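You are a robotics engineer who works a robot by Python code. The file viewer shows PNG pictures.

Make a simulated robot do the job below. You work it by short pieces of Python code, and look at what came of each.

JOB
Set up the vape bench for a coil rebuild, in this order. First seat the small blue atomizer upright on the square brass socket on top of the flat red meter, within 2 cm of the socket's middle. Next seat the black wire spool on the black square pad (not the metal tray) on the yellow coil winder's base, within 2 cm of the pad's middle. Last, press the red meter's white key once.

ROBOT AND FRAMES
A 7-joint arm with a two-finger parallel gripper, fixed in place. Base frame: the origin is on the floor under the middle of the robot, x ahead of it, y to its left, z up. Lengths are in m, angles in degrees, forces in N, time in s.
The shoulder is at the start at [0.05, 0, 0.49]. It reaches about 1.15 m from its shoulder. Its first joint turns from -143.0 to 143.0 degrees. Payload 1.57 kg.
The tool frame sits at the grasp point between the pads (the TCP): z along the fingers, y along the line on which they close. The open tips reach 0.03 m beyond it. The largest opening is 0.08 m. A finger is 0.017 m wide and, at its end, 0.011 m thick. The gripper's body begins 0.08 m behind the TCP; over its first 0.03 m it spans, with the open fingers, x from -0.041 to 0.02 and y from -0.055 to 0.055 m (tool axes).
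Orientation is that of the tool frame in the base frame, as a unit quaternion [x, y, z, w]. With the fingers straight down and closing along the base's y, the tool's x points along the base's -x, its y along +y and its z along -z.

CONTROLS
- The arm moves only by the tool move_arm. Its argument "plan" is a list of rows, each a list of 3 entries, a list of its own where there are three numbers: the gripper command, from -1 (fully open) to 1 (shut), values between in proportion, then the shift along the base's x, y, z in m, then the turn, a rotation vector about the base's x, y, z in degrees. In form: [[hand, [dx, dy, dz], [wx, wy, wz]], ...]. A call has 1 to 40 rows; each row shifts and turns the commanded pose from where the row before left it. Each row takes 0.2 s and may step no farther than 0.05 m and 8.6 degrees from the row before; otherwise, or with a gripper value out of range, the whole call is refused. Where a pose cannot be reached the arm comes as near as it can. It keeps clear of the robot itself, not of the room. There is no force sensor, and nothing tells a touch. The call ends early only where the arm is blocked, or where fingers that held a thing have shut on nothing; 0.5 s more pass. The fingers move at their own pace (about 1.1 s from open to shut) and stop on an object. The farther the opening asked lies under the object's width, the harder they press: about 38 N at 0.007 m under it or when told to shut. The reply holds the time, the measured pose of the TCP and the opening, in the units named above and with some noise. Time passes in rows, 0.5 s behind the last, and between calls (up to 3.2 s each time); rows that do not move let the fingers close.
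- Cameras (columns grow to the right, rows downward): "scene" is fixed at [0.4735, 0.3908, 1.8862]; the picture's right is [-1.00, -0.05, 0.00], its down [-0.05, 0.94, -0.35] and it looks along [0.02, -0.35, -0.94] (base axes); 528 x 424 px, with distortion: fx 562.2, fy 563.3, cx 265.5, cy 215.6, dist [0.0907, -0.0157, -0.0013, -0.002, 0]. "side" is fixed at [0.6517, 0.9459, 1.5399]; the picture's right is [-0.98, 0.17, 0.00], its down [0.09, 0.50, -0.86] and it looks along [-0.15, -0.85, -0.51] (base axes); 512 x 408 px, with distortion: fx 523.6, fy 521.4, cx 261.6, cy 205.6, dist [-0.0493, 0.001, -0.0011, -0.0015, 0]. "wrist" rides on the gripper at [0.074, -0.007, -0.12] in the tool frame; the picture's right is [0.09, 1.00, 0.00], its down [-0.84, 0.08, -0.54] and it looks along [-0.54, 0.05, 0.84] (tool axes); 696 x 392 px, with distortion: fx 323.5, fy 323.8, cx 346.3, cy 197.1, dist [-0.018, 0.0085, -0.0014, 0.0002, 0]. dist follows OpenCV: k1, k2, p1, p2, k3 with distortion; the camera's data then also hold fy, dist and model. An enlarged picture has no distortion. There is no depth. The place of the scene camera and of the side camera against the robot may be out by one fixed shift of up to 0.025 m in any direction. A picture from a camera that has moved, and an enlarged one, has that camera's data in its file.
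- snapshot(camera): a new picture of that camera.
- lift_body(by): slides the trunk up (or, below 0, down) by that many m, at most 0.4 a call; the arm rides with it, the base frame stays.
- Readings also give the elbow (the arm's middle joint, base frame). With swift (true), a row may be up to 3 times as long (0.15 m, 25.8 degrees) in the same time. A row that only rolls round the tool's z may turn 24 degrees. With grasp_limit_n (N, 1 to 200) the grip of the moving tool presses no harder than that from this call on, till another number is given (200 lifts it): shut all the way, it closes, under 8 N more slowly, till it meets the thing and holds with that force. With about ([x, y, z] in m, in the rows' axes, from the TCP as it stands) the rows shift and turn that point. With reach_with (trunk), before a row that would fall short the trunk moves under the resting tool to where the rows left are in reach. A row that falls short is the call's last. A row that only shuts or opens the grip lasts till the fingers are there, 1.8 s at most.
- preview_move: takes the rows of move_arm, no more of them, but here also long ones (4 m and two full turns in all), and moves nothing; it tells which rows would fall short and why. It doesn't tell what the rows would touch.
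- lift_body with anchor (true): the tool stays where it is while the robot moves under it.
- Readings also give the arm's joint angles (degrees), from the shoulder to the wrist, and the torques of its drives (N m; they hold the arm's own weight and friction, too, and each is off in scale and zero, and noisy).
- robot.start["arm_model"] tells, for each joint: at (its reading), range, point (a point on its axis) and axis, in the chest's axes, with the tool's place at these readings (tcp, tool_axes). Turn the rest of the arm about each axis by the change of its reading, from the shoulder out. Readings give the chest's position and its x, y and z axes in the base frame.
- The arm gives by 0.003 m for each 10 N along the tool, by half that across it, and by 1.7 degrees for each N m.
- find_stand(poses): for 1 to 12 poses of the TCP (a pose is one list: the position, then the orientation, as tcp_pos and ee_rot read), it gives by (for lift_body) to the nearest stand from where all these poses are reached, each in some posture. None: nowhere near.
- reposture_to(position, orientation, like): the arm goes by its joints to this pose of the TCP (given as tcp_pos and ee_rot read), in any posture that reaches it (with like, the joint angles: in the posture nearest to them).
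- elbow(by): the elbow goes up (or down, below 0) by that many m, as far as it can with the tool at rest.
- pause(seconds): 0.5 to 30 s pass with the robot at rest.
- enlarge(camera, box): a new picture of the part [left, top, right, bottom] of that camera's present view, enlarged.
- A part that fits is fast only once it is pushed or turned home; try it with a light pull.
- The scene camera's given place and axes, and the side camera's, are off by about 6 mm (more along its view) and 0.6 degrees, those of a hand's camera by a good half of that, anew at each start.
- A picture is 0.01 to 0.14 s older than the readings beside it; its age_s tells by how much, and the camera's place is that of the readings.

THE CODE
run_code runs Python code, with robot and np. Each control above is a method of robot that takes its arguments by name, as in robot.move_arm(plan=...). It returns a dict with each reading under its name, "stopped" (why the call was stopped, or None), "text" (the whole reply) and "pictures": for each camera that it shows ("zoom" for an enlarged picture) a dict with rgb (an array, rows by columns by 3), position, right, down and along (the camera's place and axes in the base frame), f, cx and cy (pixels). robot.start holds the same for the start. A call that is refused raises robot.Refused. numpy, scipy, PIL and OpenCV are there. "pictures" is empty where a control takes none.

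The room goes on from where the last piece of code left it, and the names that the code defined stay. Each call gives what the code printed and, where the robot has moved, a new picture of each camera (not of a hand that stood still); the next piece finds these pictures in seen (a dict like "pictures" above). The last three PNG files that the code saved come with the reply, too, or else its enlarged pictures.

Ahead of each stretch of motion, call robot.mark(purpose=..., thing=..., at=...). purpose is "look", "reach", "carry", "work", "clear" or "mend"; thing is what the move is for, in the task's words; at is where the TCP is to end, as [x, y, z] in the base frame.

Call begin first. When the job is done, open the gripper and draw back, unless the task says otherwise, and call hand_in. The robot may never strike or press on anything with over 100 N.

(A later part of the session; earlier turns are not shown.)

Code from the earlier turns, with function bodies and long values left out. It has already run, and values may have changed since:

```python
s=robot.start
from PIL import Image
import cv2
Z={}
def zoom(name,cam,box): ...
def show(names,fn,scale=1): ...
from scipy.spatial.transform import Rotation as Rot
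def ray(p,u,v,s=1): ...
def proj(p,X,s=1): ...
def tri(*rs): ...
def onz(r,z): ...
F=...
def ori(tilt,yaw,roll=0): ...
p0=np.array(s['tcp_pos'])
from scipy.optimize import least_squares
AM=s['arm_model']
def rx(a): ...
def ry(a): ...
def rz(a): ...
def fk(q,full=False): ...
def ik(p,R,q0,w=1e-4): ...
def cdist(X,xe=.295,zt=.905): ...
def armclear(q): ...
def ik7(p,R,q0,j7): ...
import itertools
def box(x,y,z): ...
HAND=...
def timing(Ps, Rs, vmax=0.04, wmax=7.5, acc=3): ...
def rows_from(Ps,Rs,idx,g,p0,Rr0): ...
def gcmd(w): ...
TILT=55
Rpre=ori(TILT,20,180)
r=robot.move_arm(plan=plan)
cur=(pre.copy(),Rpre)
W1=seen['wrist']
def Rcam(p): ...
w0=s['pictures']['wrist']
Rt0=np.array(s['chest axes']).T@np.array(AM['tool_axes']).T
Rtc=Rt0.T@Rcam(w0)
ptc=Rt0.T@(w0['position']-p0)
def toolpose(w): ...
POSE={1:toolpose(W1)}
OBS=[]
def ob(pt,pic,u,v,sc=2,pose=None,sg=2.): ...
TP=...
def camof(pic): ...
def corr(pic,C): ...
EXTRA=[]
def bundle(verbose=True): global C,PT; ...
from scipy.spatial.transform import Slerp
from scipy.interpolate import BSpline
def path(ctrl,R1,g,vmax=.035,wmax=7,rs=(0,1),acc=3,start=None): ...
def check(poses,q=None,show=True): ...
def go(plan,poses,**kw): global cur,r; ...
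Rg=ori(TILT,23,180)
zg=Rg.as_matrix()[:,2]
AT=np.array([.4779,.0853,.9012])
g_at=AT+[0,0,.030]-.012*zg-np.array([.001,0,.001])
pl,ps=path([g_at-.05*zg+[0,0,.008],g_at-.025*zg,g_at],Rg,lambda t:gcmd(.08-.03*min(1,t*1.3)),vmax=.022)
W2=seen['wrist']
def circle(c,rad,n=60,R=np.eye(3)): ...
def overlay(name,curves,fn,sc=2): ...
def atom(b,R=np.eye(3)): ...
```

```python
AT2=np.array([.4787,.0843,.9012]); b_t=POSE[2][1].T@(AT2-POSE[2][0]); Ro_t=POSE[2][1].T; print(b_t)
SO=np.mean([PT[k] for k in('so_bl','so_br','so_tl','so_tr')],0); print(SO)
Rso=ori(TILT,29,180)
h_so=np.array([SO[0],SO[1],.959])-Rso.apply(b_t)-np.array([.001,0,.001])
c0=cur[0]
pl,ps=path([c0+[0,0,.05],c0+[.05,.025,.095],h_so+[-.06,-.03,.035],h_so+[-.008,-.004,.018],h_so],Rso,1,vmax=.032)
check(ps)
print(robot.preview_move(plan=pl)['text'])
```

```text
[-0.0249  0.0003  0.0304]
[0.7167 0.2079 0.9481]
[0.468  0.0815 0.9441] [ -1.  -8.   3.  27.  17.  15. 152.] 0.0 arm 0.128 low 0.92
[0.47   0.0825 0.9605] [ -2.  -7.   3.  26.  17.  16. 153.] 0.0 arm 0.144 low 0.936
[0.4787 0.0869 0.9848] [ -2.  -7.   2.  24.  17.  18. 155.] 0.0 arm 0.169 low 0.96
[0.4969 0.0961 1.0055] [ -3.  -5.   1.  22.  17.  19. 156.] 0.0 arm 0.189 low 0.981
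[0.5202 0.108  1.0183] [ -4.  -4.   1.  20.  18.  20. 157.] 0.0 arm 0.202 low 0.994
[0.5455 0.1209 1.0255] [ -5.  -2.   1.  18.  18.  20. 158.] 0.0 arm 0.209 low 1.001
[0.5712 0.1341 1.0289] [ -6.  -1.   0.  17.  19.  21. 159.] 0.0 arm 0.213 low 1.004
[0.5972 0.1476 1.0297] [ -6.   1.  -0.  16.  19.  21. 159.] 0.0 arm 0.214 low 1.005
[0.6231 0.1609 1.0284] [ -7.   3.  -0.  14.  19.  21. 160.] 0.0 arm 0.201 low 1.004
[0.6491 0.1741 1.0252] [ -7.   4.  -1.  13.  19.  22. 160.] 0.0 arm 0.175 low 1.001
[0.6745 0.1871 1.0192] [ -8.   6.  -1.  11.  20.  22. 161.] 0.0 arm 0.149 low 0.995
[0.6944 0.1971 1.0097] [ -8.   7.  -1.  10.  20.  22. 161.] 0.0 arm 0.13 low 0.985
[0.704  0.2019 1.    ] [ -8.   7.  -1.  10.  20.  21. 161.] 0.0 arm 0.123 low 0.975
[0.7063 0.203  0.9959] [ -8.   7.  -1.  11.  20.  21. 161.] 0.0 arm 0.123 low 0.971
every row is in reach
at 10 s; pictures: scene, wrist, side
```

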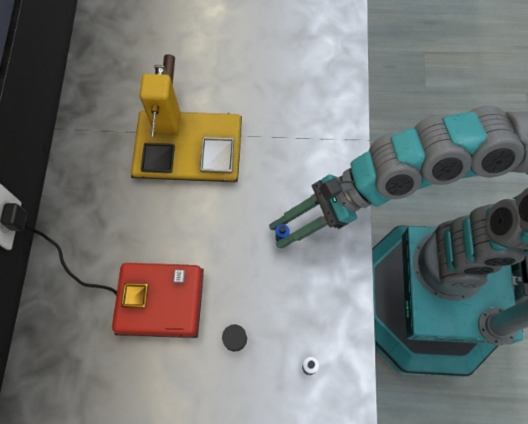

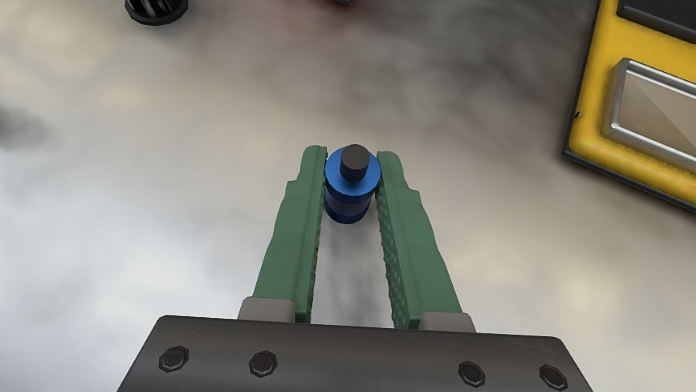

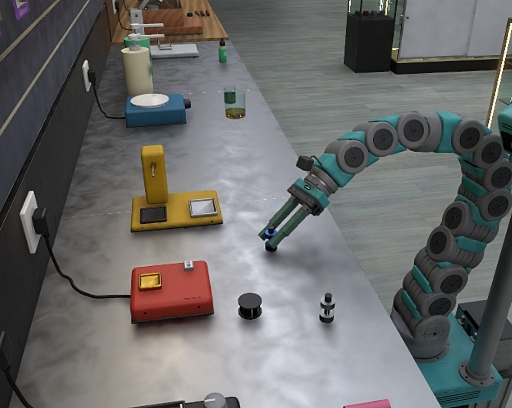

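```python
robot.mark(purpose='carry',thing='small blue atomizer to the square brass socket',at=[float(x) for x in h_so-[0,0,.015]])
go(pl,ps)
```

```text
clock: 13.9
tcp_pos: [0.7062, 0.2026, 0.9988]
ee_rot: [0.859, 0.221, 0.447, -0.116]
grip_width: 0.024
joint angles: [-5.2, 7.2, -2.6, 10.5, 23.0, 21.3, 160.8]
joint torques: [-0.09, -14.58, 1.77, -5.5, 0.69, -1.16, 0.09]
elbow: [0.2953, 0.0514, 1.0726]
joints allow a turn about the tool's z of: [10.0, -340.0]
trunk travel left (down, up): [-0.21, 0.0]
chest position: [0.0016, 0.0007, 0.5742]
chest axes: [[1.0, 0.0, -0.0016], [0.0, 1.0, -0.0015], [0.0016, 0.0015, 1.0]]
err [-0.0001 -0.0004  0.0029]
at 14 s; pictures: scene, wrist, side
```

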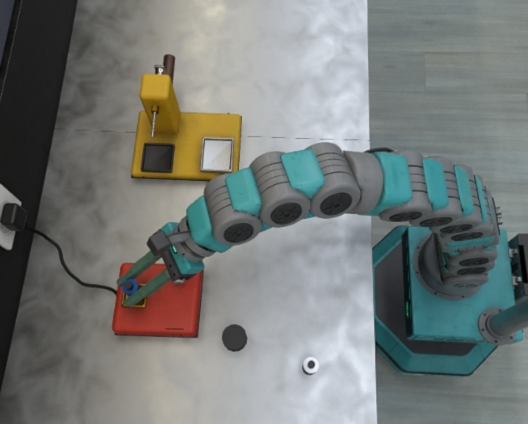

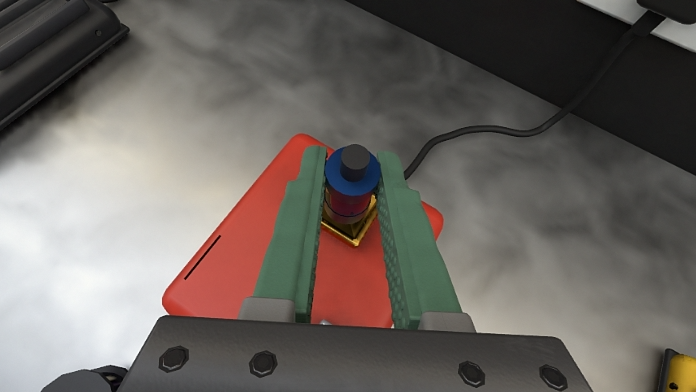

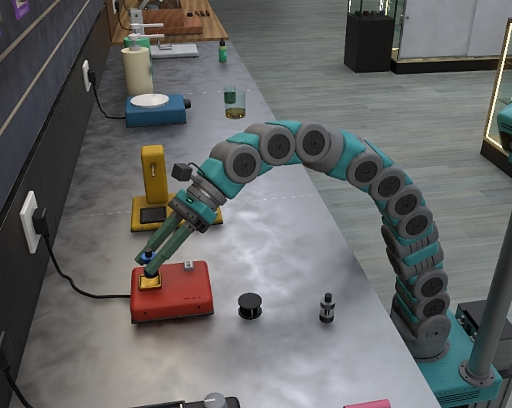

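```python
W3=seen['wrist']; Z['w3']=W3
zoom('sc_so3','scene',[104,260,170,313]); zoom('sd_so3','side',[120,243,184,294]); zoom('w3_f','wrist',[160,135,440,293])
POSE[3]=toolpose(Z['w3_f']); print(toolpose(W3)[0],POSE[3][0],(Rot.from_matrix(POSE[3][1])*Rso.inv()).as_rotvec(degrees=True))
b3=POSE[3][0]+POSE[3][1]@b_t; print(b3,(POSE[3][1]@Ro_t)[:,2])
def poly(pts,n=15): return np.vstack([np.linspace(a,b,n) for a,b in zip(pts,list(pts[1:])+[pts[0]])])
cv=atom(b3,POSE[3][1]@Ro_t)+[poly([PT[k] for k in('so_bl','so_br','so_tr','so_tl')]),poly([PT['line_l'],PT['line_r']])]
overlay('sc_so3',cv,'a.png');overlay('sd_so3',cv,'b.png');overlay('w3_f',cv,'c.png')
```

```text
[0.7076 0.2021 0.9984] [0.7076 0.2021 0.9984] [ 0.102  -0.1339 -0.4712]
[0.7172 0.2069 0.9606] [-0.0027 -0.0036  1.    ]
at 14 s; pictures: a.png, b.png, c.png
```

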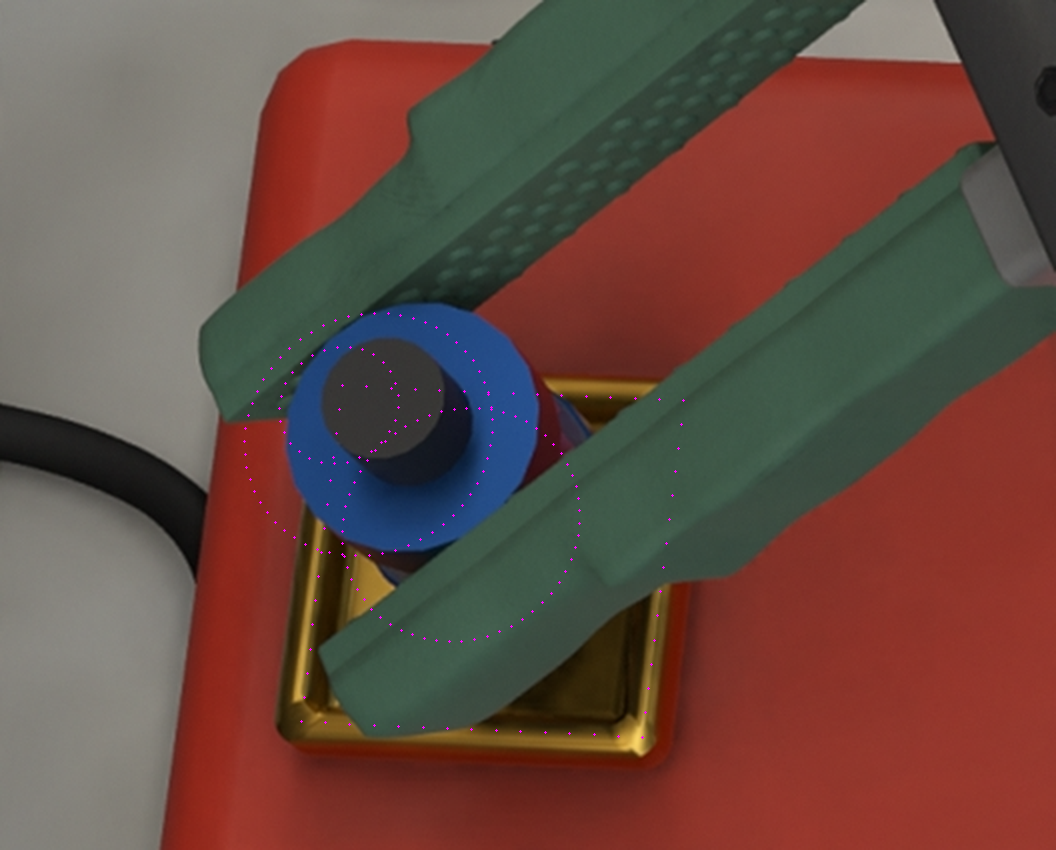

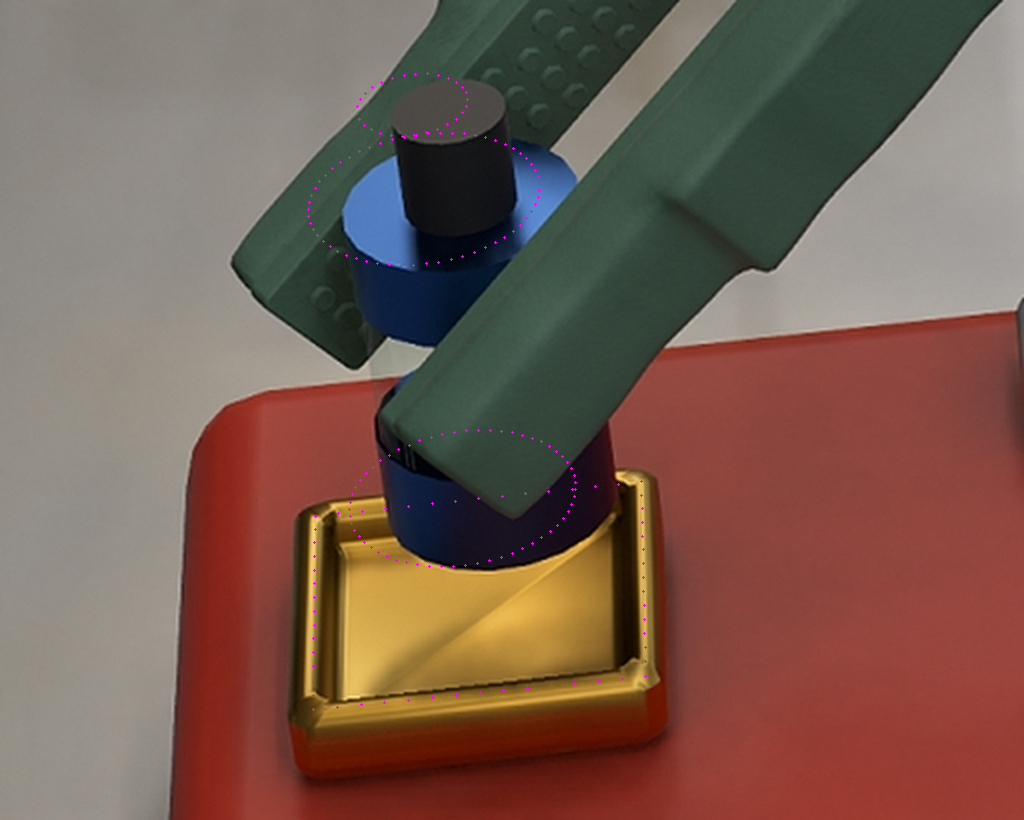

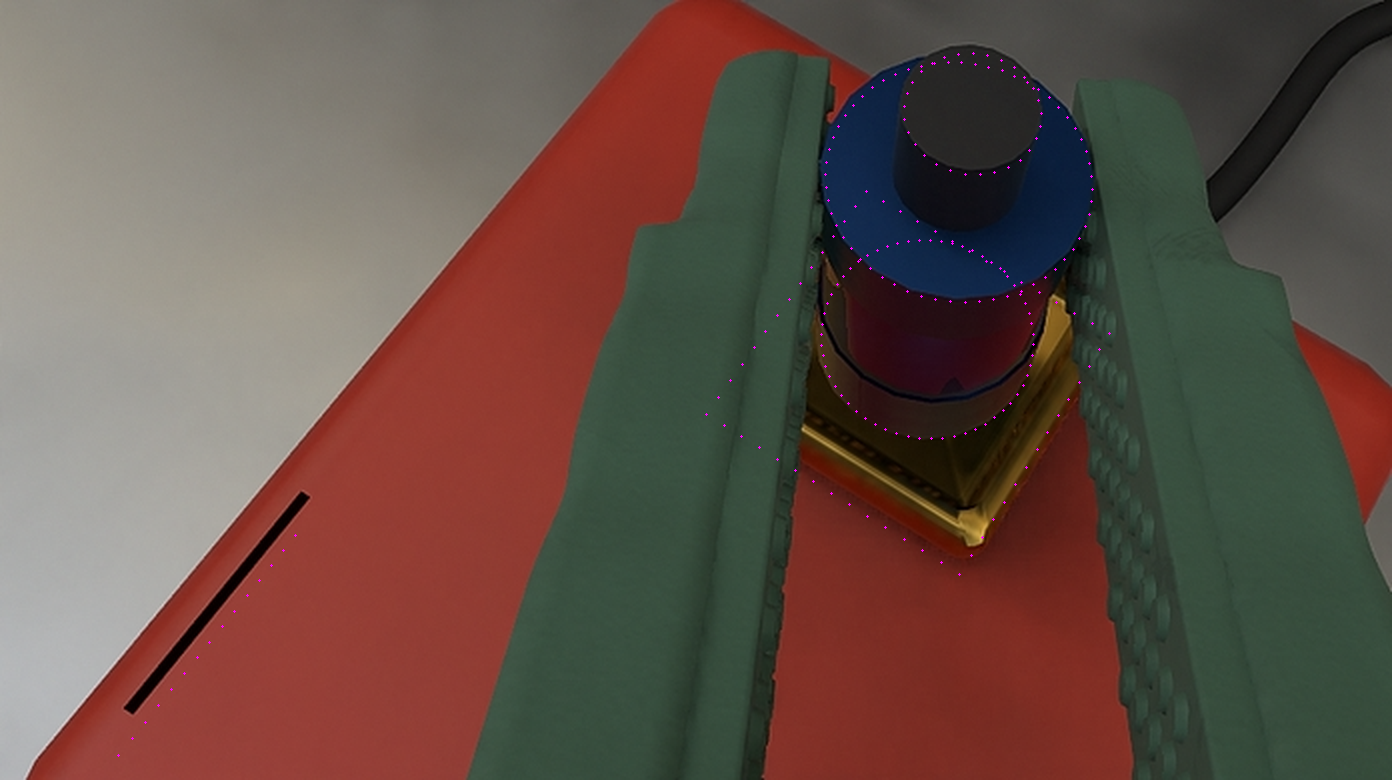

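```python
TP['h_top']=(list(b_t+Ro_t[:,2]*.0515),.005); TP['h_sh']=(list(b_t+Ro_t[:,2]*.0395),.005)
for pic,po,a,b in [('sc_at2',2,(521,326),(520,362)),('sd_at2',2,(497,228),(497,308)),('w2_f',2,(735,217),(716,308)),('sc_so3',3,(383,398),(412,427)),('sd_so3',3,(448,111),(461,204)),('w3_f',3,(972,106),(958,171))]:
    ob('h_top',pic,*a,pose=po); ob('h_sh',pic,*b,pose=po,sg=3)
ob('line_l','w3_f',305,494,pose=3); ob('line_r','w3_f',129,712,pose=3); ob('so_tr','w3_f',972,531,pose=3,sg=4)
ob('wi_s2','w2',577,115,1,2,1.5); ob('tr_br','w2',612,124,1,2,1.5)
bundle()
SO=np.mean([PT[k] for k in('so_bl','so_br','so_tl','so_tr')],0); print('SO',SO)
for po in (2,3): print(po,POSE[po][0]+POSE[po][1]@PT['h_top'],POSE[po][0]+POSE[po][1]@PT['h_sh'])
def ony(r,y): o,d=r; return o+d*(y-o[1])/d[1]
cp=corr('sd_me',C)
yb=PT['so_tl'][1]; yf=PT['so_bl'][1]
print('floor',ony(ray(cp,300,267,2),yb+.002),'outer foot',ony(ray(cp,310,414,2),yf+.002))
zoom('sd_so4','side',[134,268,166,294]); show(['sd_so4'],'a.png',2)
Image.fromarray(Z['sd_me']['rgb'][100:225,85:225].astype(np.uint8)).resize((1120,1000),Image.BICUBIC).save('b.png')
```

```text
cost 25.94291713109706 133
[-0.7 -0.3 -0.1 -0.9 -0.8  1.8  0.5  0.5 -0.1  0.3  0.7  0.2 -0.6 -0.8 -0.3  2.  -1.5  1.1  0.7  0.6 -0.9] [ 0.0095  0.0083 -0.0122]
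Lb [-0.0081 -0.0406  0.0301] [0.0003 0.0003 0.0004]
Lt [ 0.0082 -0.0407  0.0298] [0.0003 0.0003 0.0003]
Rb [-0.0083  0.0407  0.0302] [0.0003 0.0003 0.0003]
Rt [0.0083 0.0407 0.0299] [0.0003 0.0003 0.0003]
at_bot [0.4787 0.0863 0.9007] [0.0005 0.0006 0.0006]
at_sh [0.4787 0.0859 0.9402] [0.0003 0.0004 0.0004]
at_top [0.4787 0.0859 0.9523] [0.0003 0.0004 0.0004]
col_top [ 0.7059 -0.1305  1.0468] [0.0011 0.0025 0.0023]
h_sh [0.0074 0.0003 0.0088] [0.0003 0.0003 0.0004]
h_top [0.0172 0.0005 0.0019] [0.0003 0.0003 0.0003]
key [0.6514 0.1747 0.9487] [0.0004 0.0006 0.0007]
line_l [0.6665 0.2616 0.9406] [0.0003 0.0004 0.0005]
line_r [0.6366 0.2614 0.9405] [0.0003 0.0004 0.0005]
man_root [ 0.7063 -0.0924  1.025 ] [0.0006 0.0011 0.0011]
man_tip [ 0.7068 -0.0455  1.0235] [0.0005 0.001  0.001 ]
me_bl [0.7566 0.2703 0.9066] [0.0007 0.001  0.0014]
me_br [0.6167 0.2696 0.9057] [0.0007 0.001  0.0014]
me_s1 [0.7319 0.2702 0.9261] [0.0004 0.0005 0.0006]
me_s2 [0.6416 0.27   0.926 ] [0.0004 0.0005 0.0006]
pad_bl [ 0.7429 -0.0275  0.9274] [0.0006 0.0011 0.0011]
pad_br [ 0.6893 -0.0278  0.9265] [0.0006 0.0008 0.0008]
pad_tl [ 0.7435 -0.0811  0.9265] [0.0006 0.0012 0.0012]
pad_tr [ 0.6895 -0.0806  0.9269] [0.0006 0.0008 0.0009]
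s1 [ 0.0192 -0.0325 -0.0893] [0.0005 0.0004 0.0004]
s2 [ 0.0192 -0.0174 -0.0892] [0.0005 0.0004 0.0004]
s3 [ 0.0196  0.0192 -0.0892] [0.0018 0.0009 0.0009]
so_bl [0.7388 0.2275 0.9493] [0.0004 0.0005 0.0007]
so_br [0.7034 0.2275 0.9488] [0.0004 0.0005 0.0007]
so_tl [0.7393 0.1919 0.9483] [0.0004 0.0006 0.0007]
so_tr [0.7035 0.1918 0.948 ] [0.0004 0.0005 0.0006]
sp_botv [0.5556 0.2899 0.901 ] [0.0003 0.0004 0.0006]
sp_top [0.5536 0.2689 0.9266] [0.0003 0.0004 0.0006]
tr_bl [ 0.634  -0.0323  0.9287] [0.0005 0.0007 0.0008]
tr_br [ 0.5788 -0.0315  0.929 ] [0.0005 0.0006 0.0007]
tr_tl [ 0.6339 -0.0964  0.9287] [0.0006 0.0008 0.0009]
tr_tr [ 0.5788 -0.0968  0.9288] [0.0005 0.0008 0.0009]
wh_sh [0.4266 0.3098 0.9413] [0.0004 0.0004 0.0007]
wh_top [0.4267 0.3096 0.9532] [0.0004 0.0004 0.0007]
wi_bl [ 0.7664 -0.0194  0.9055] [0.0011 0.0019 0.0015]
wi_br [ 0.5667 -0.0192  0.9065] [0.001  0.0018 0.0015]
wi_s1 [ 0.7416 -0.0193  0.9145] [0.0006 0.0009 0.0008]
wi_s2 [ 0.5917 -0.0195  0.9146] [0.0005 0.0006 0.0007]
SO [0.7212 0.2097 0.9486]
2 [0.4796 0.0846 0.9521] [0.4796 0.0847 0.94  ]
3 [0.7179 0.2071 1.0114] [0.7179 0.2073 0.9994]
floor [0.7235 0.1939 0.9454] outer foot [0.7221 0.2295 0.9411]
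at 14 s; pictures: a.png, b.png
```

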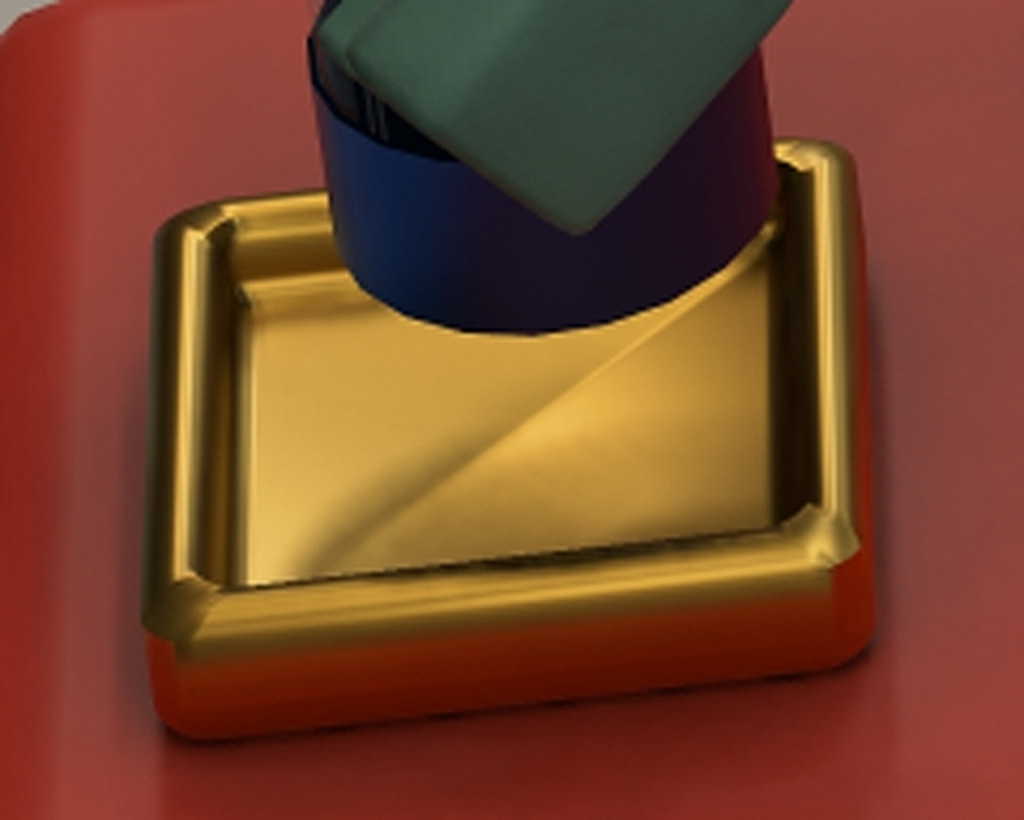

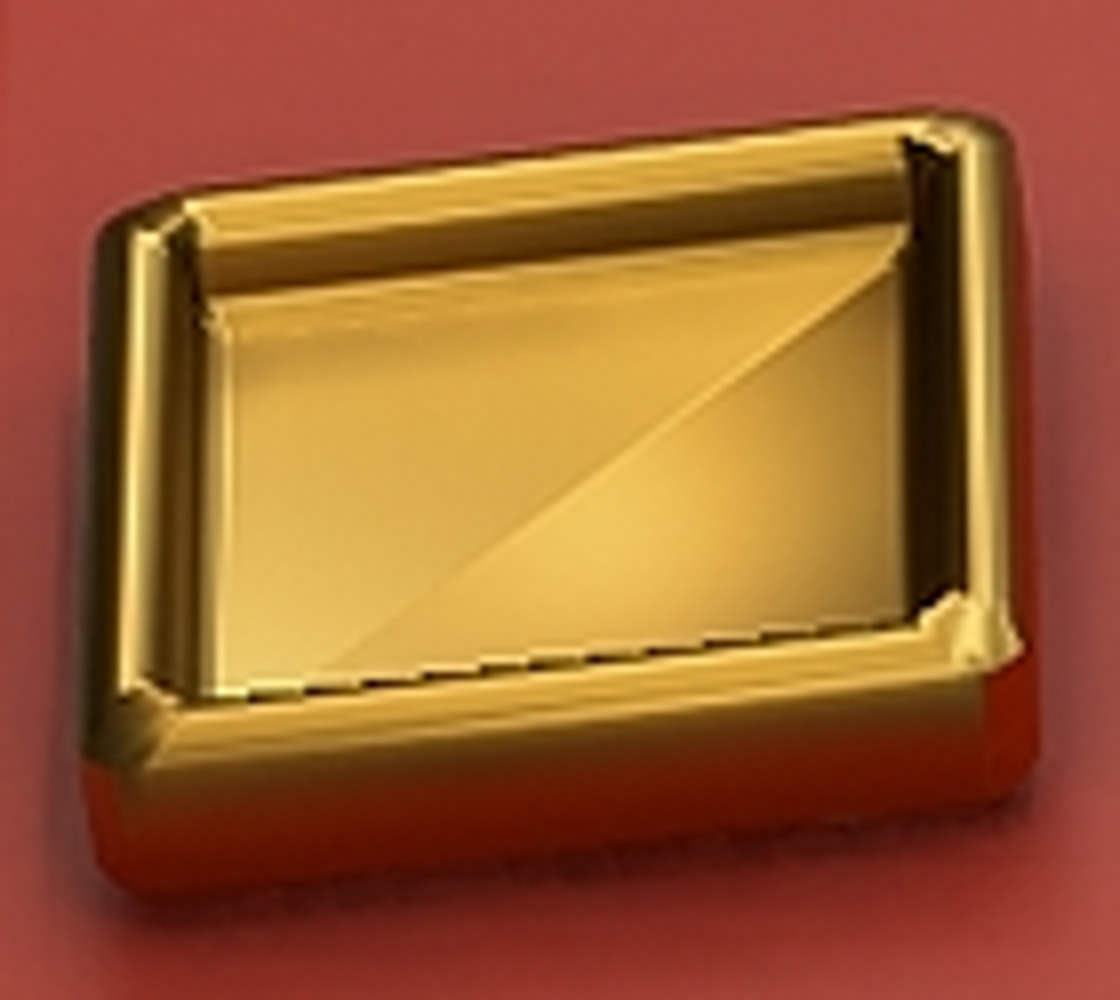

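```python
c0=cur[0]; t_so=c0+[.0032,.0023,-.0158]
pl,ps=path([c0+[.0032,.0023,-.003],t_so+[0,0,.006],t_so],Rso,1,vmax=.007,acc=2)
robot.mark(purpose='carry',thing='small blue atomizer to the square brass socket',at=[float(x) for x in t_so])
go(pl,ps)
zoom('sc_so4','scene',[104,260,170,313]); zoom('sd_so4','side',[120,243,184,294]); zoom('w4_f','wrist',[160,135,440,293])
POSE[4]=toolpose(Z['w4_f']); print(POSE[4][0])
up=POSE[4][1]@Ro_t; b4=POSE[4][0]+POSE[4][1]@PT['h_top']-up[:,2]*.0516; print(b4,up[:,2])
cv=atom(b4,up)+[poly([PT[k] for k in('so_bl','so_br','so_tr','so_tl')]),poly([PT['line_l'],PT['line_r']])]
overlay('sc_so4',cv,'a.png');overlay('sd_so4',cv,'b.png');overlay('w4_f',cv,'c.png')
```

```text
clock: 15.1
tcp_pos: [0.7091, 0.2035, 0.9823]
ee_rot: [0.859, 0.221, 0.447, -0.116]
grip_width: 0.024
joint angles: [-5.8, 6.9, -2.5, 11.7, 23.4, 20.0, 159.3]
joint torques: [-0.99, -9.8, 1.28, -2.69, 0.64, 1.48, 0.05]
elbow: [0.2937, 0.0545, 1.0701]
joints allow a turn about the tool's z of: [10.0, -340.0]
trunk travel left (down, up): [-0.21, 0.0]
chest position: [0.0016, 0.0006, 0.5743]
chest axes: [[1.0, 0.0, -0.0015], [0.0, 1.0, -0.0015], [0.0015, 0.0015, 1.0]]
err [-0.0004 -0.0018  0.0022]
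[0.7101 0.2038 0.9828]
[0.7205 0.209  0.9442] [-0.0027 -0.0038  1.    ]
at 15 s; pictures: scene, wrist, side, a.png, b.png, c.png
```

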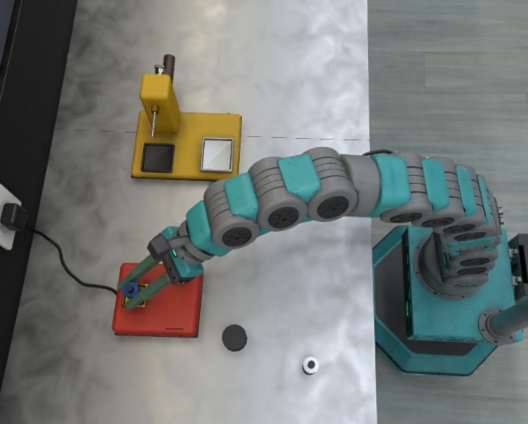

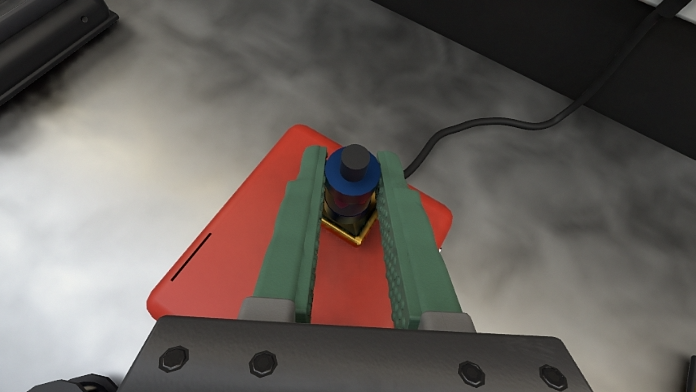

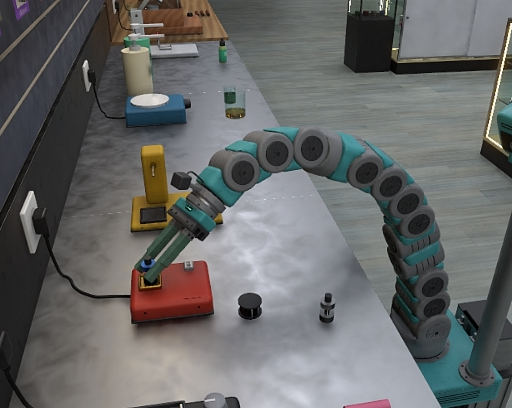

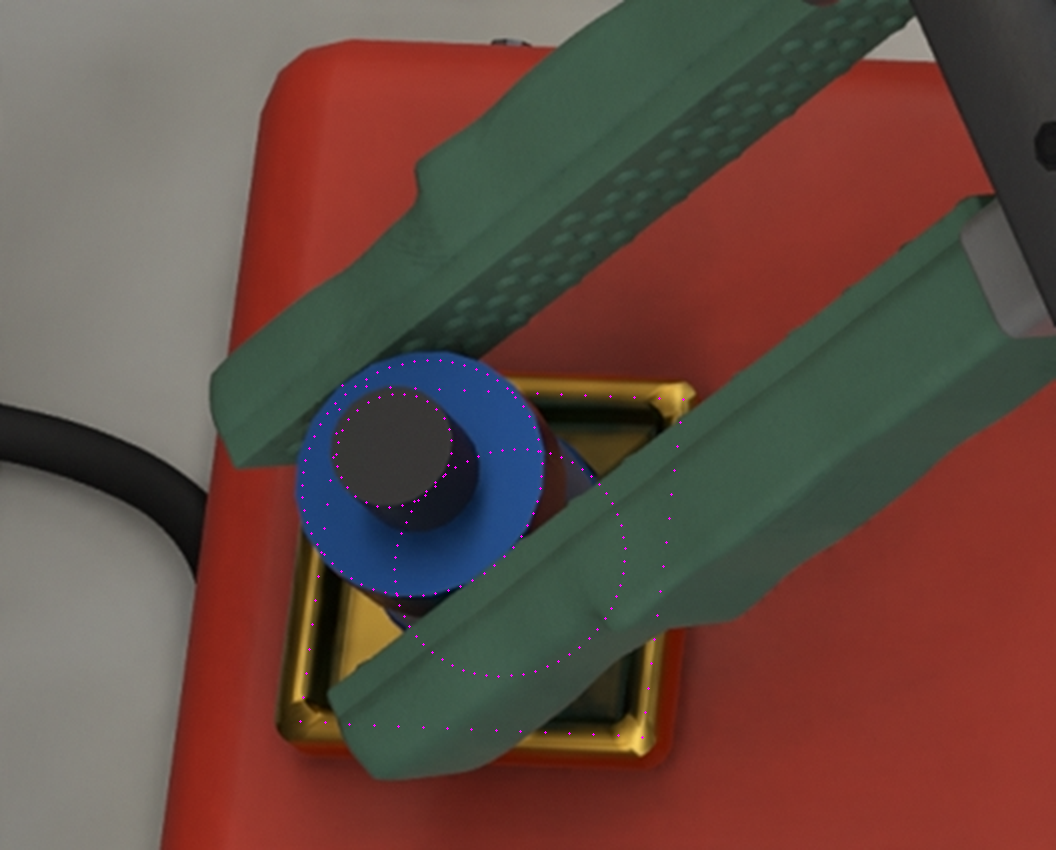

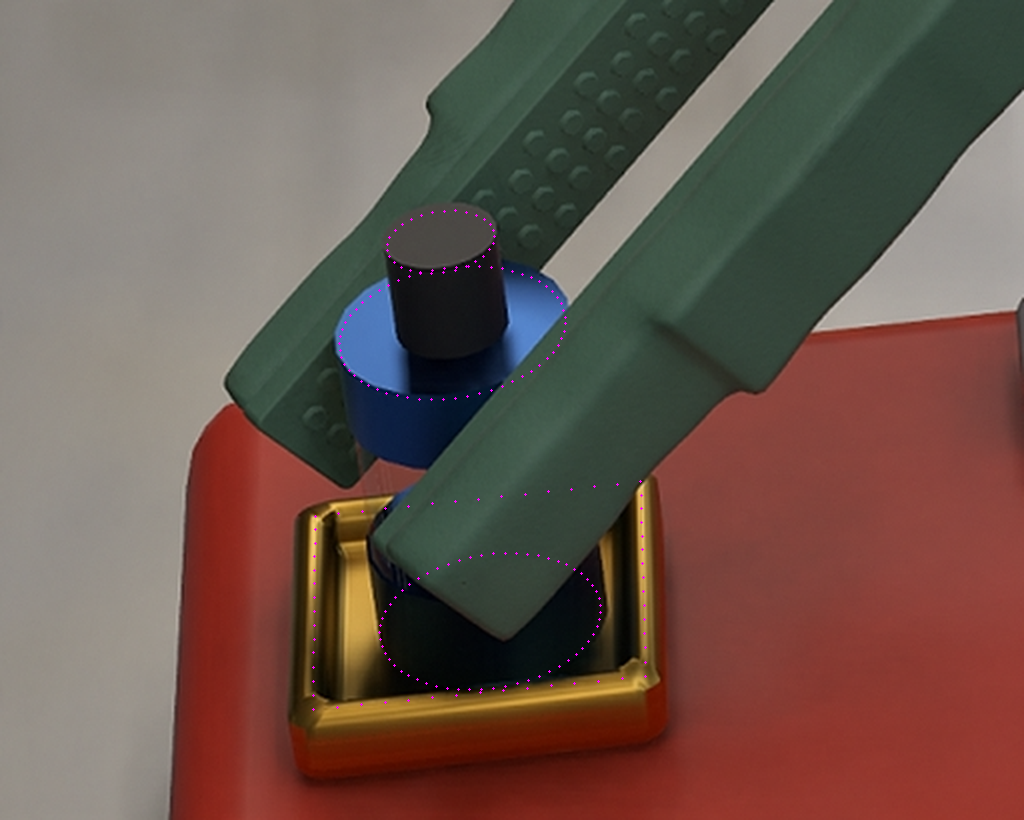

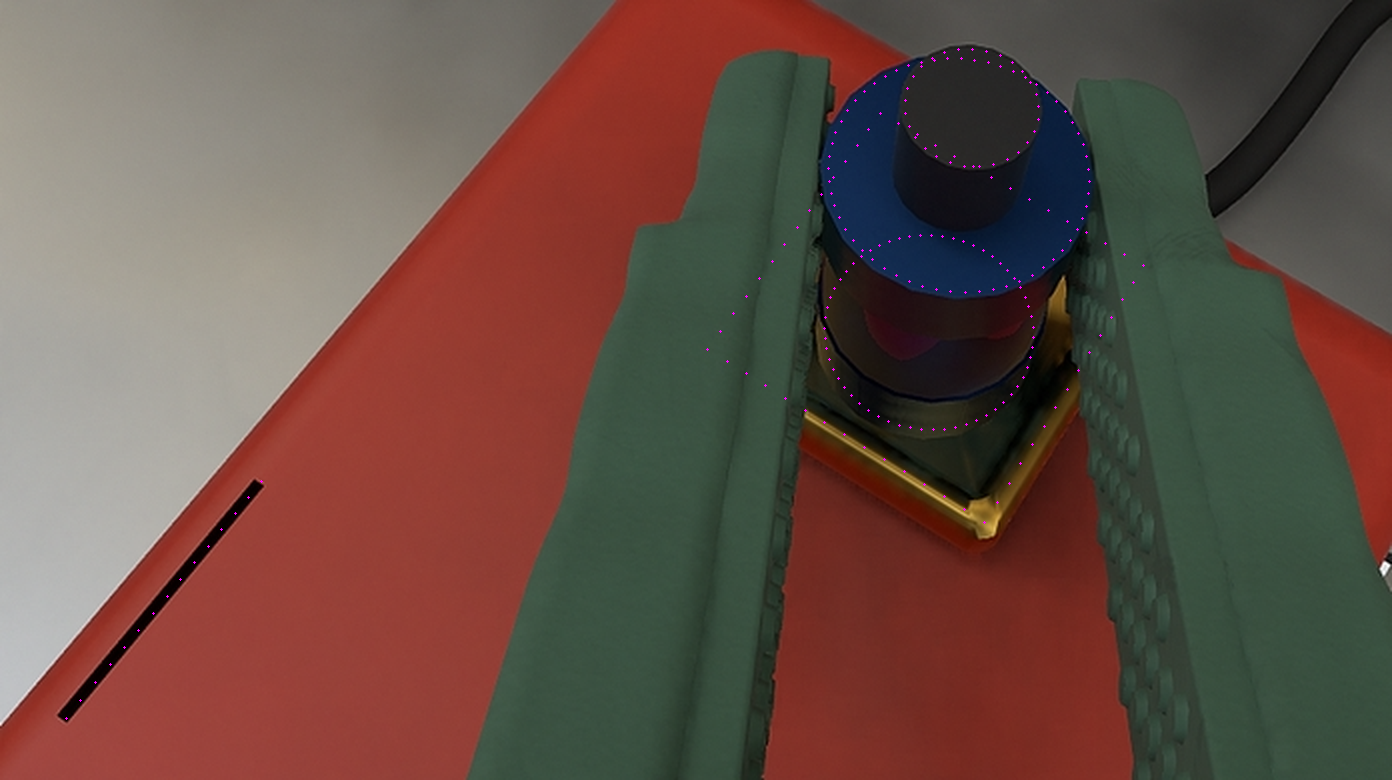

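```python
c0=cur[0]; zg=Rso.as_matrix()[:,2]
e1=c0-.06*zg+[0,0,-.005]
pl,ps=path([c0-.03*zg,e1],Rso,gcmd(.066),vmax=.025,acc=2)
robot.mark(purpose='clear',thing='small blue atomizer',at=[float(x) for x in e1])
go([[gcmd(.05),[0,0,0],[0,0,0]]]+pl,ps)
zoom('sc_so5','scene',[104,260,170,313]); zoom('sd_so5','side',[120,243,184,294]); zoom('w5_f','wrist',[130,80,550,317])
POSE[5]=toolpose(Z['w5_f'])
cv=atom(b4)+[poly([PT[k] for k in('so_bl','so_br','so_tr','so_tl')]),poly([PT['line_l'],PT['line_r']]),circle(PT['key'],.002,12)]
overlay('sc_so5',cv,'a.png');overlay('sd_so5',cv,'b.png');overlay('w5_f',cv,'c.png')
```

```text
clock: 17.5
tcp_pos: [0.666, 0.1809, 1.0092]
ee_rot: [0.859, 0.221, 0.448, -0.114]
grip_width: 0.0663
joint angles: [-5.2, 4.8, -1.7, 12.7, 23.1, 21.0, 158.2]
joint torques: [0.02, -13.32, 1.46, -5.2, 0.74, -0.72, 0.08]
elbow: [0.2542, 0.0376, 1.0877]
joints allow a turn about the tool's z of: [10.0, -340.0]
trunk travel left (down, up): [-0.21, 0.0]
chest position: [0.0015, 0.0006, 0.5742]
chest axes: [[1.0, 0.0, -0.0013], [0.0, 1.0, -0.0014], [0.0013, 0.0014, 1.0]]
err [-0.0005 -0.0006 -0.0003]
at 17 s; pictures: scene, wrist, side, a.png, b.png, c.png
```

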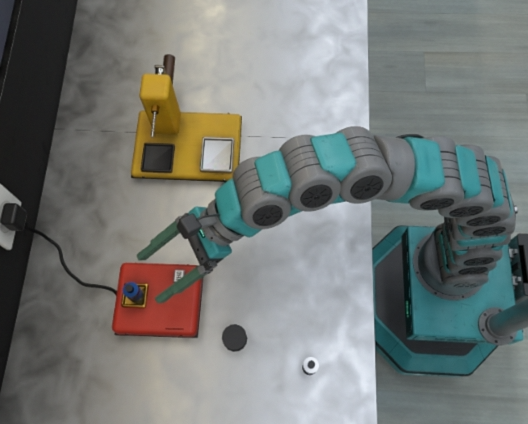

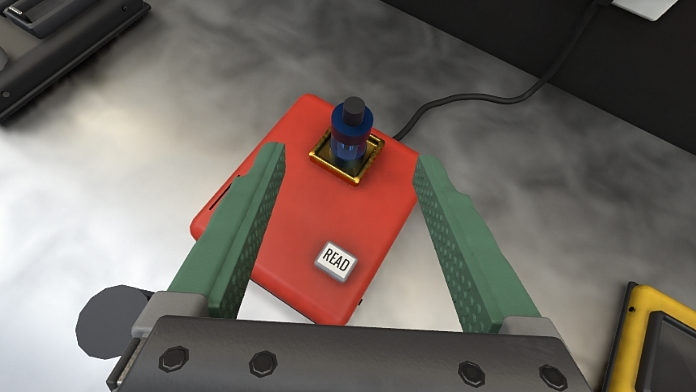

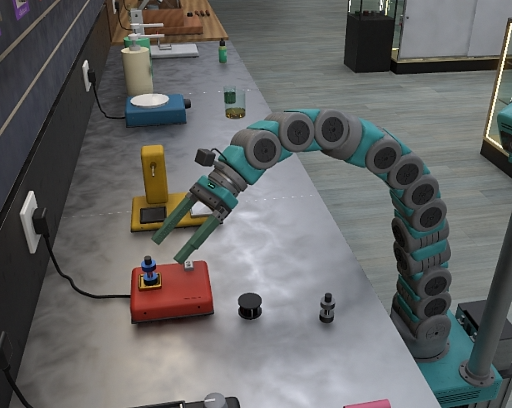

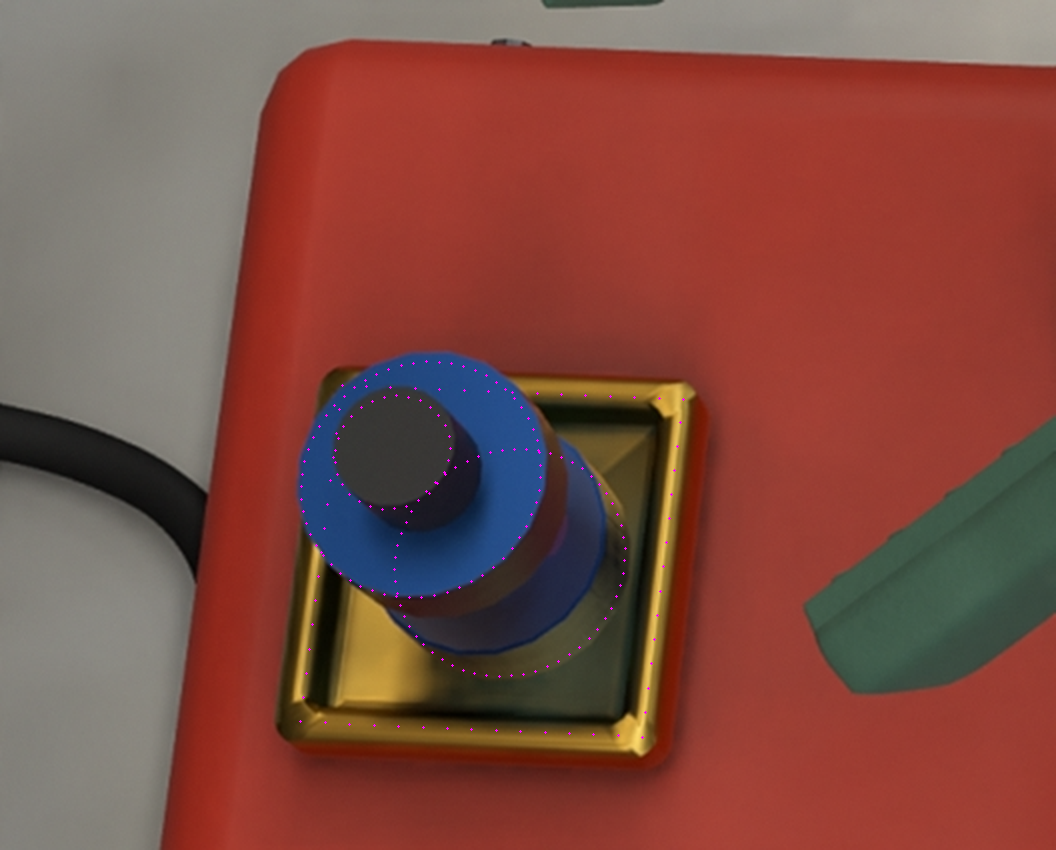

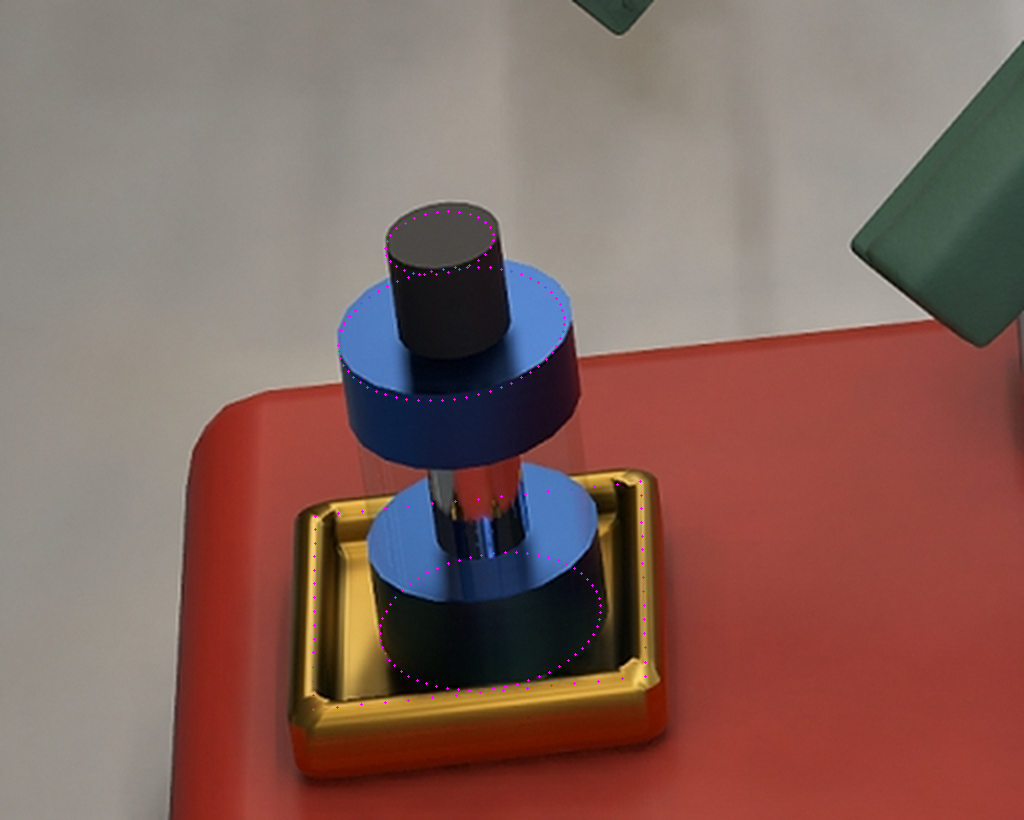

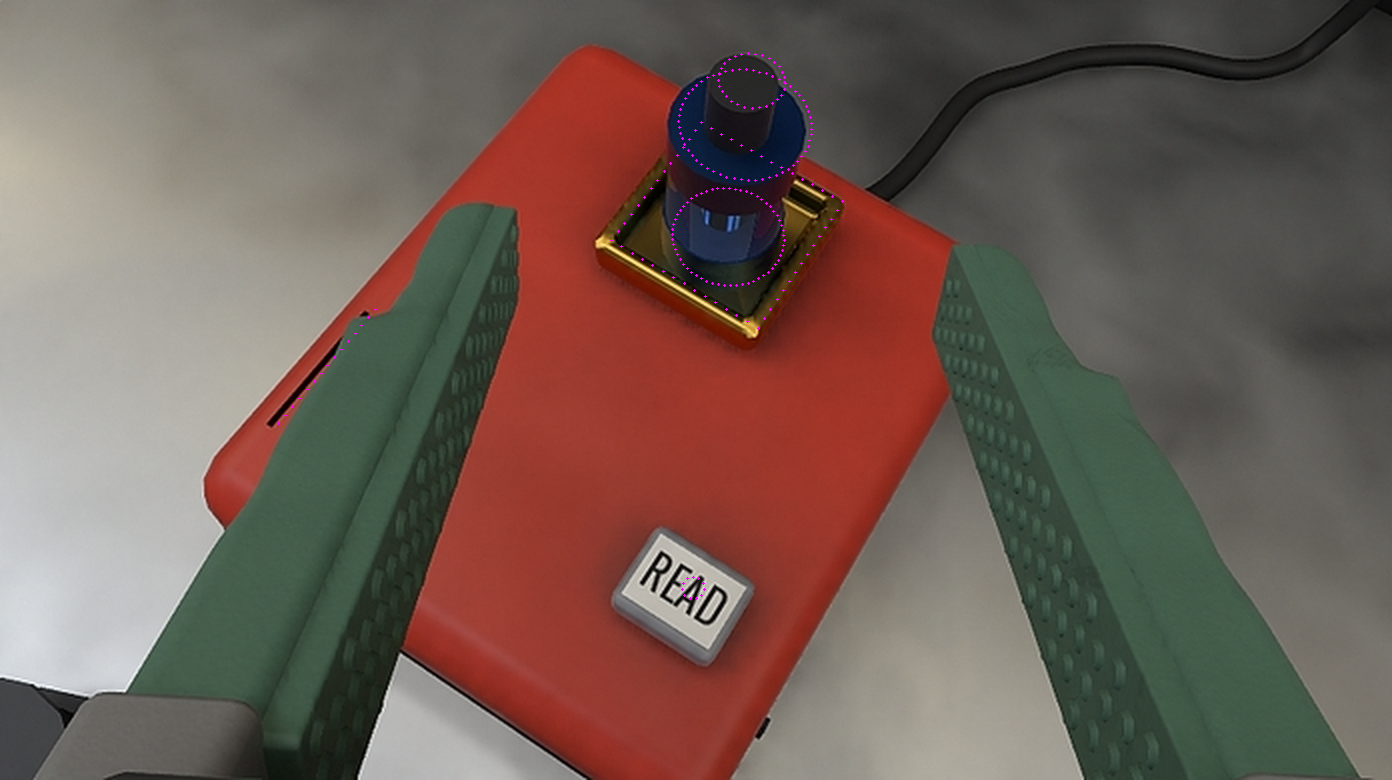

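```python
def hand(w):
    h=w/2
    def bx(x,y,z,n): return np.array(list(itertools.product(np.linspace(*x,n[0]),np.linspace(*y,n[1]),np.linspace(*z,n[2]))))
    P_=[bx((-.0085,.0085),(sg*h,sg*(h+.011)),(0,.03),(3,3,6)) for sg in(1,-1)]+[bx((-.009,.009),(sg*h,sg*(h+.017)),(-.08,0),(3,3,12)) for sg in(1,-1)]
    P_+=[bx((-.041,.02),(-.058,.058),(-.16,-.078),(8,14,10)),bx((.02,.10),(-.035,.03),(-.16,-.10),(8,8,8))]
    return np.vstack(P_)
def bdist(X,lo,hi): return np.linalg.norm(np.maximum(np.maximum(np.array(lo)-X,X-np.array(hi)),0),axis=1).min()
OBST={'meter':([.616,.15,.9],[.757,.271,.941]),'key':([.642,.164,.94],[.661,.186,.949]),'blue':([.708,.197,.94],[.733,.222,.996]),'white':([.414,.297,.9],[.44,.323,.954]),
'col':([.681,-.16,.92],[.731,-.108,1.048]),'man':([.699,-.11,1.017],[.714,-.044,1.033]),'tray':([.576,-.099,.9],[.637,-.029,.93]),'wbase':([.566,-.16,.9],[.767,-.019,.919]),'padrim':([.687,-.083,.9],[.746,-.025,.927])}
def clr(ps,w):
    H=hand(w); return {k:round(float(min(bdist(p+R.apply(H),*b) for p,R in ps)),3) for k,b in OBST.items()}
SP=np.array([.5533,.269,.9007])
Rsp=ori(TILT,35,180); zg=Rsp.as_matrix()[:,2]
g_sp=SP+[0,0,.0225]-.017*zg-np.array([.001,-.0007,.0015])
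c0=cur[0]
pl,ps=path([c0+[-.05,0,.004],g_sp-.035*zg+[0,0,.06],g_sp-.02*zg+[0,0,.01],g_sp],Rsp,gcmd(.066),vmax=.032)
q=check(ps); print(clr(ps,.066)); print(robot.preview_move(plan=pl)['text'])
PAD=np.mean([PT[k] for k in('pad_bl','pad_br','pad_tl','pad_tr')],0); print(PAD)
for uv in [(310,300),(484,305),(325,155),(497,160)]: print('col top',onz(ray(corr('sc_wi',C),*uv,2),1.043))
for uv in [(400,516),(548,518)]: print('col base',onz(ray(corr('sc_wi',C),*uv,2),.922))
for yaw in (0,3,6):
    Rp=ori(TILT,yaw,180); t=np.array([PAD[0],PAD[1],.922+.0225])-.017*Rp.as_matrix()[:,2]
    print(yaw,ik(t,Rp,q)[0].round(0),clr([(t,Rp),(t+[0,0,.02],Rp)],.056))
```

```text
[0.6595 0.1817 1.01  ] [ -5.   4.  -2.  13.  23.  21. 158.] 0.0 arm 0.169 low 0.985
[0.6426 0.1838 1.011 ] [ -6.   3.  -2.  14.  23.  21. 158.] 0.0 arm 0.184 low 0.986
[0.6167 0.1908 1.0115] [ -7.   2.  -2.  15.  24.  20. 158.] 0.0 arm 0.195 low 0.987
[0.5893 0.2026 1.0101] [ -8.   1.  -2.  17.  25.  20. 157.] 0.0 arm 0.194 low 0.985
[0.5637 0.2174 1.0056] [-10.  -0.  -3.  18.  25.  19. 157.] 0.0 arm 0.189 low 0.981
[0.5413 0.2338 0.9948] [-12.  -1.  -3.  19.  26.  18. 157.] 0.0 arm 0.179 low 0.97
[0.5296 0.2476 0.9718] [-15.  -2.  -4.  21.  28.  17. 156.] 0.0 arm 0.156 low 0.947
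[0.5328 0.2555 0.9485] [-16.  -2.  -4.  22.  29.  15. 154.] 0.0 arm 0.132 low 0.924
[0.5385 0.26   0.9355] [-17.  -2.  -4.  23.  29.  14. 153.] 0.0 arm 0.119 low 0.911
[0.5409 0.2617 0.9315] [-17.  -2.  -4.  23.  29.  14. 153.] 0.0 arm 0.115 low 0.907
{'meter': 0.026, 'key': 0.038, 'blue': 0.031, 'white': 0.032, 'col': 0.206, 'man': 0.159, 'tray': 0.149, 'wbase': 0.148, 'padrim': 0.166}
every row is in reach
[ 0.7163 -0.0542  0.9268]
col top [ 0.7293 -0.108   1.043 ]
col top [ 0.6817 -0.1081  1.043 ]
col top [ 0.7307 -0.1542  1.043 ]
col top [ 0.6828 -0.1543  1.043 ]
col base [ 0.7283 -0.1071  0.922 ]
col base [ 0.6831 -0.1081  0.922 ]
0 [ 13.   4.  -3.  17.  17.  16. 167.] {'meter': 0.148, 'key': 0.163, 'blue': 0.203, 'white': 0.318, 'col': 0.009, 'man': 0.024, 'tray': 0.035, 'wbase': 0.011, 'padrim': 0.003}
3 [ 12.   4.  -1.  16.  18.  16. 162.] {'meter': 0.154, 'key': 0.169, 'blue': 0.207, 'white': 0.325, 'col': 0.007, 'man': 0.023, 'tray': 0.035, 'wbase': 0.011, 'padrim': 0.003}
6 [ 11.   4.   0.  16.  18.  17. 158.] {'meter': 0.159, 'key': 0.174, 'blue': 0.207, 'white': 0.333, 'col': 0.005, 'man': 0.021, 'tray': 0.035, 'wbase': 0.011, 'padrim': 0.003}
at 17 s; pictures: scene, wrist, side
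```

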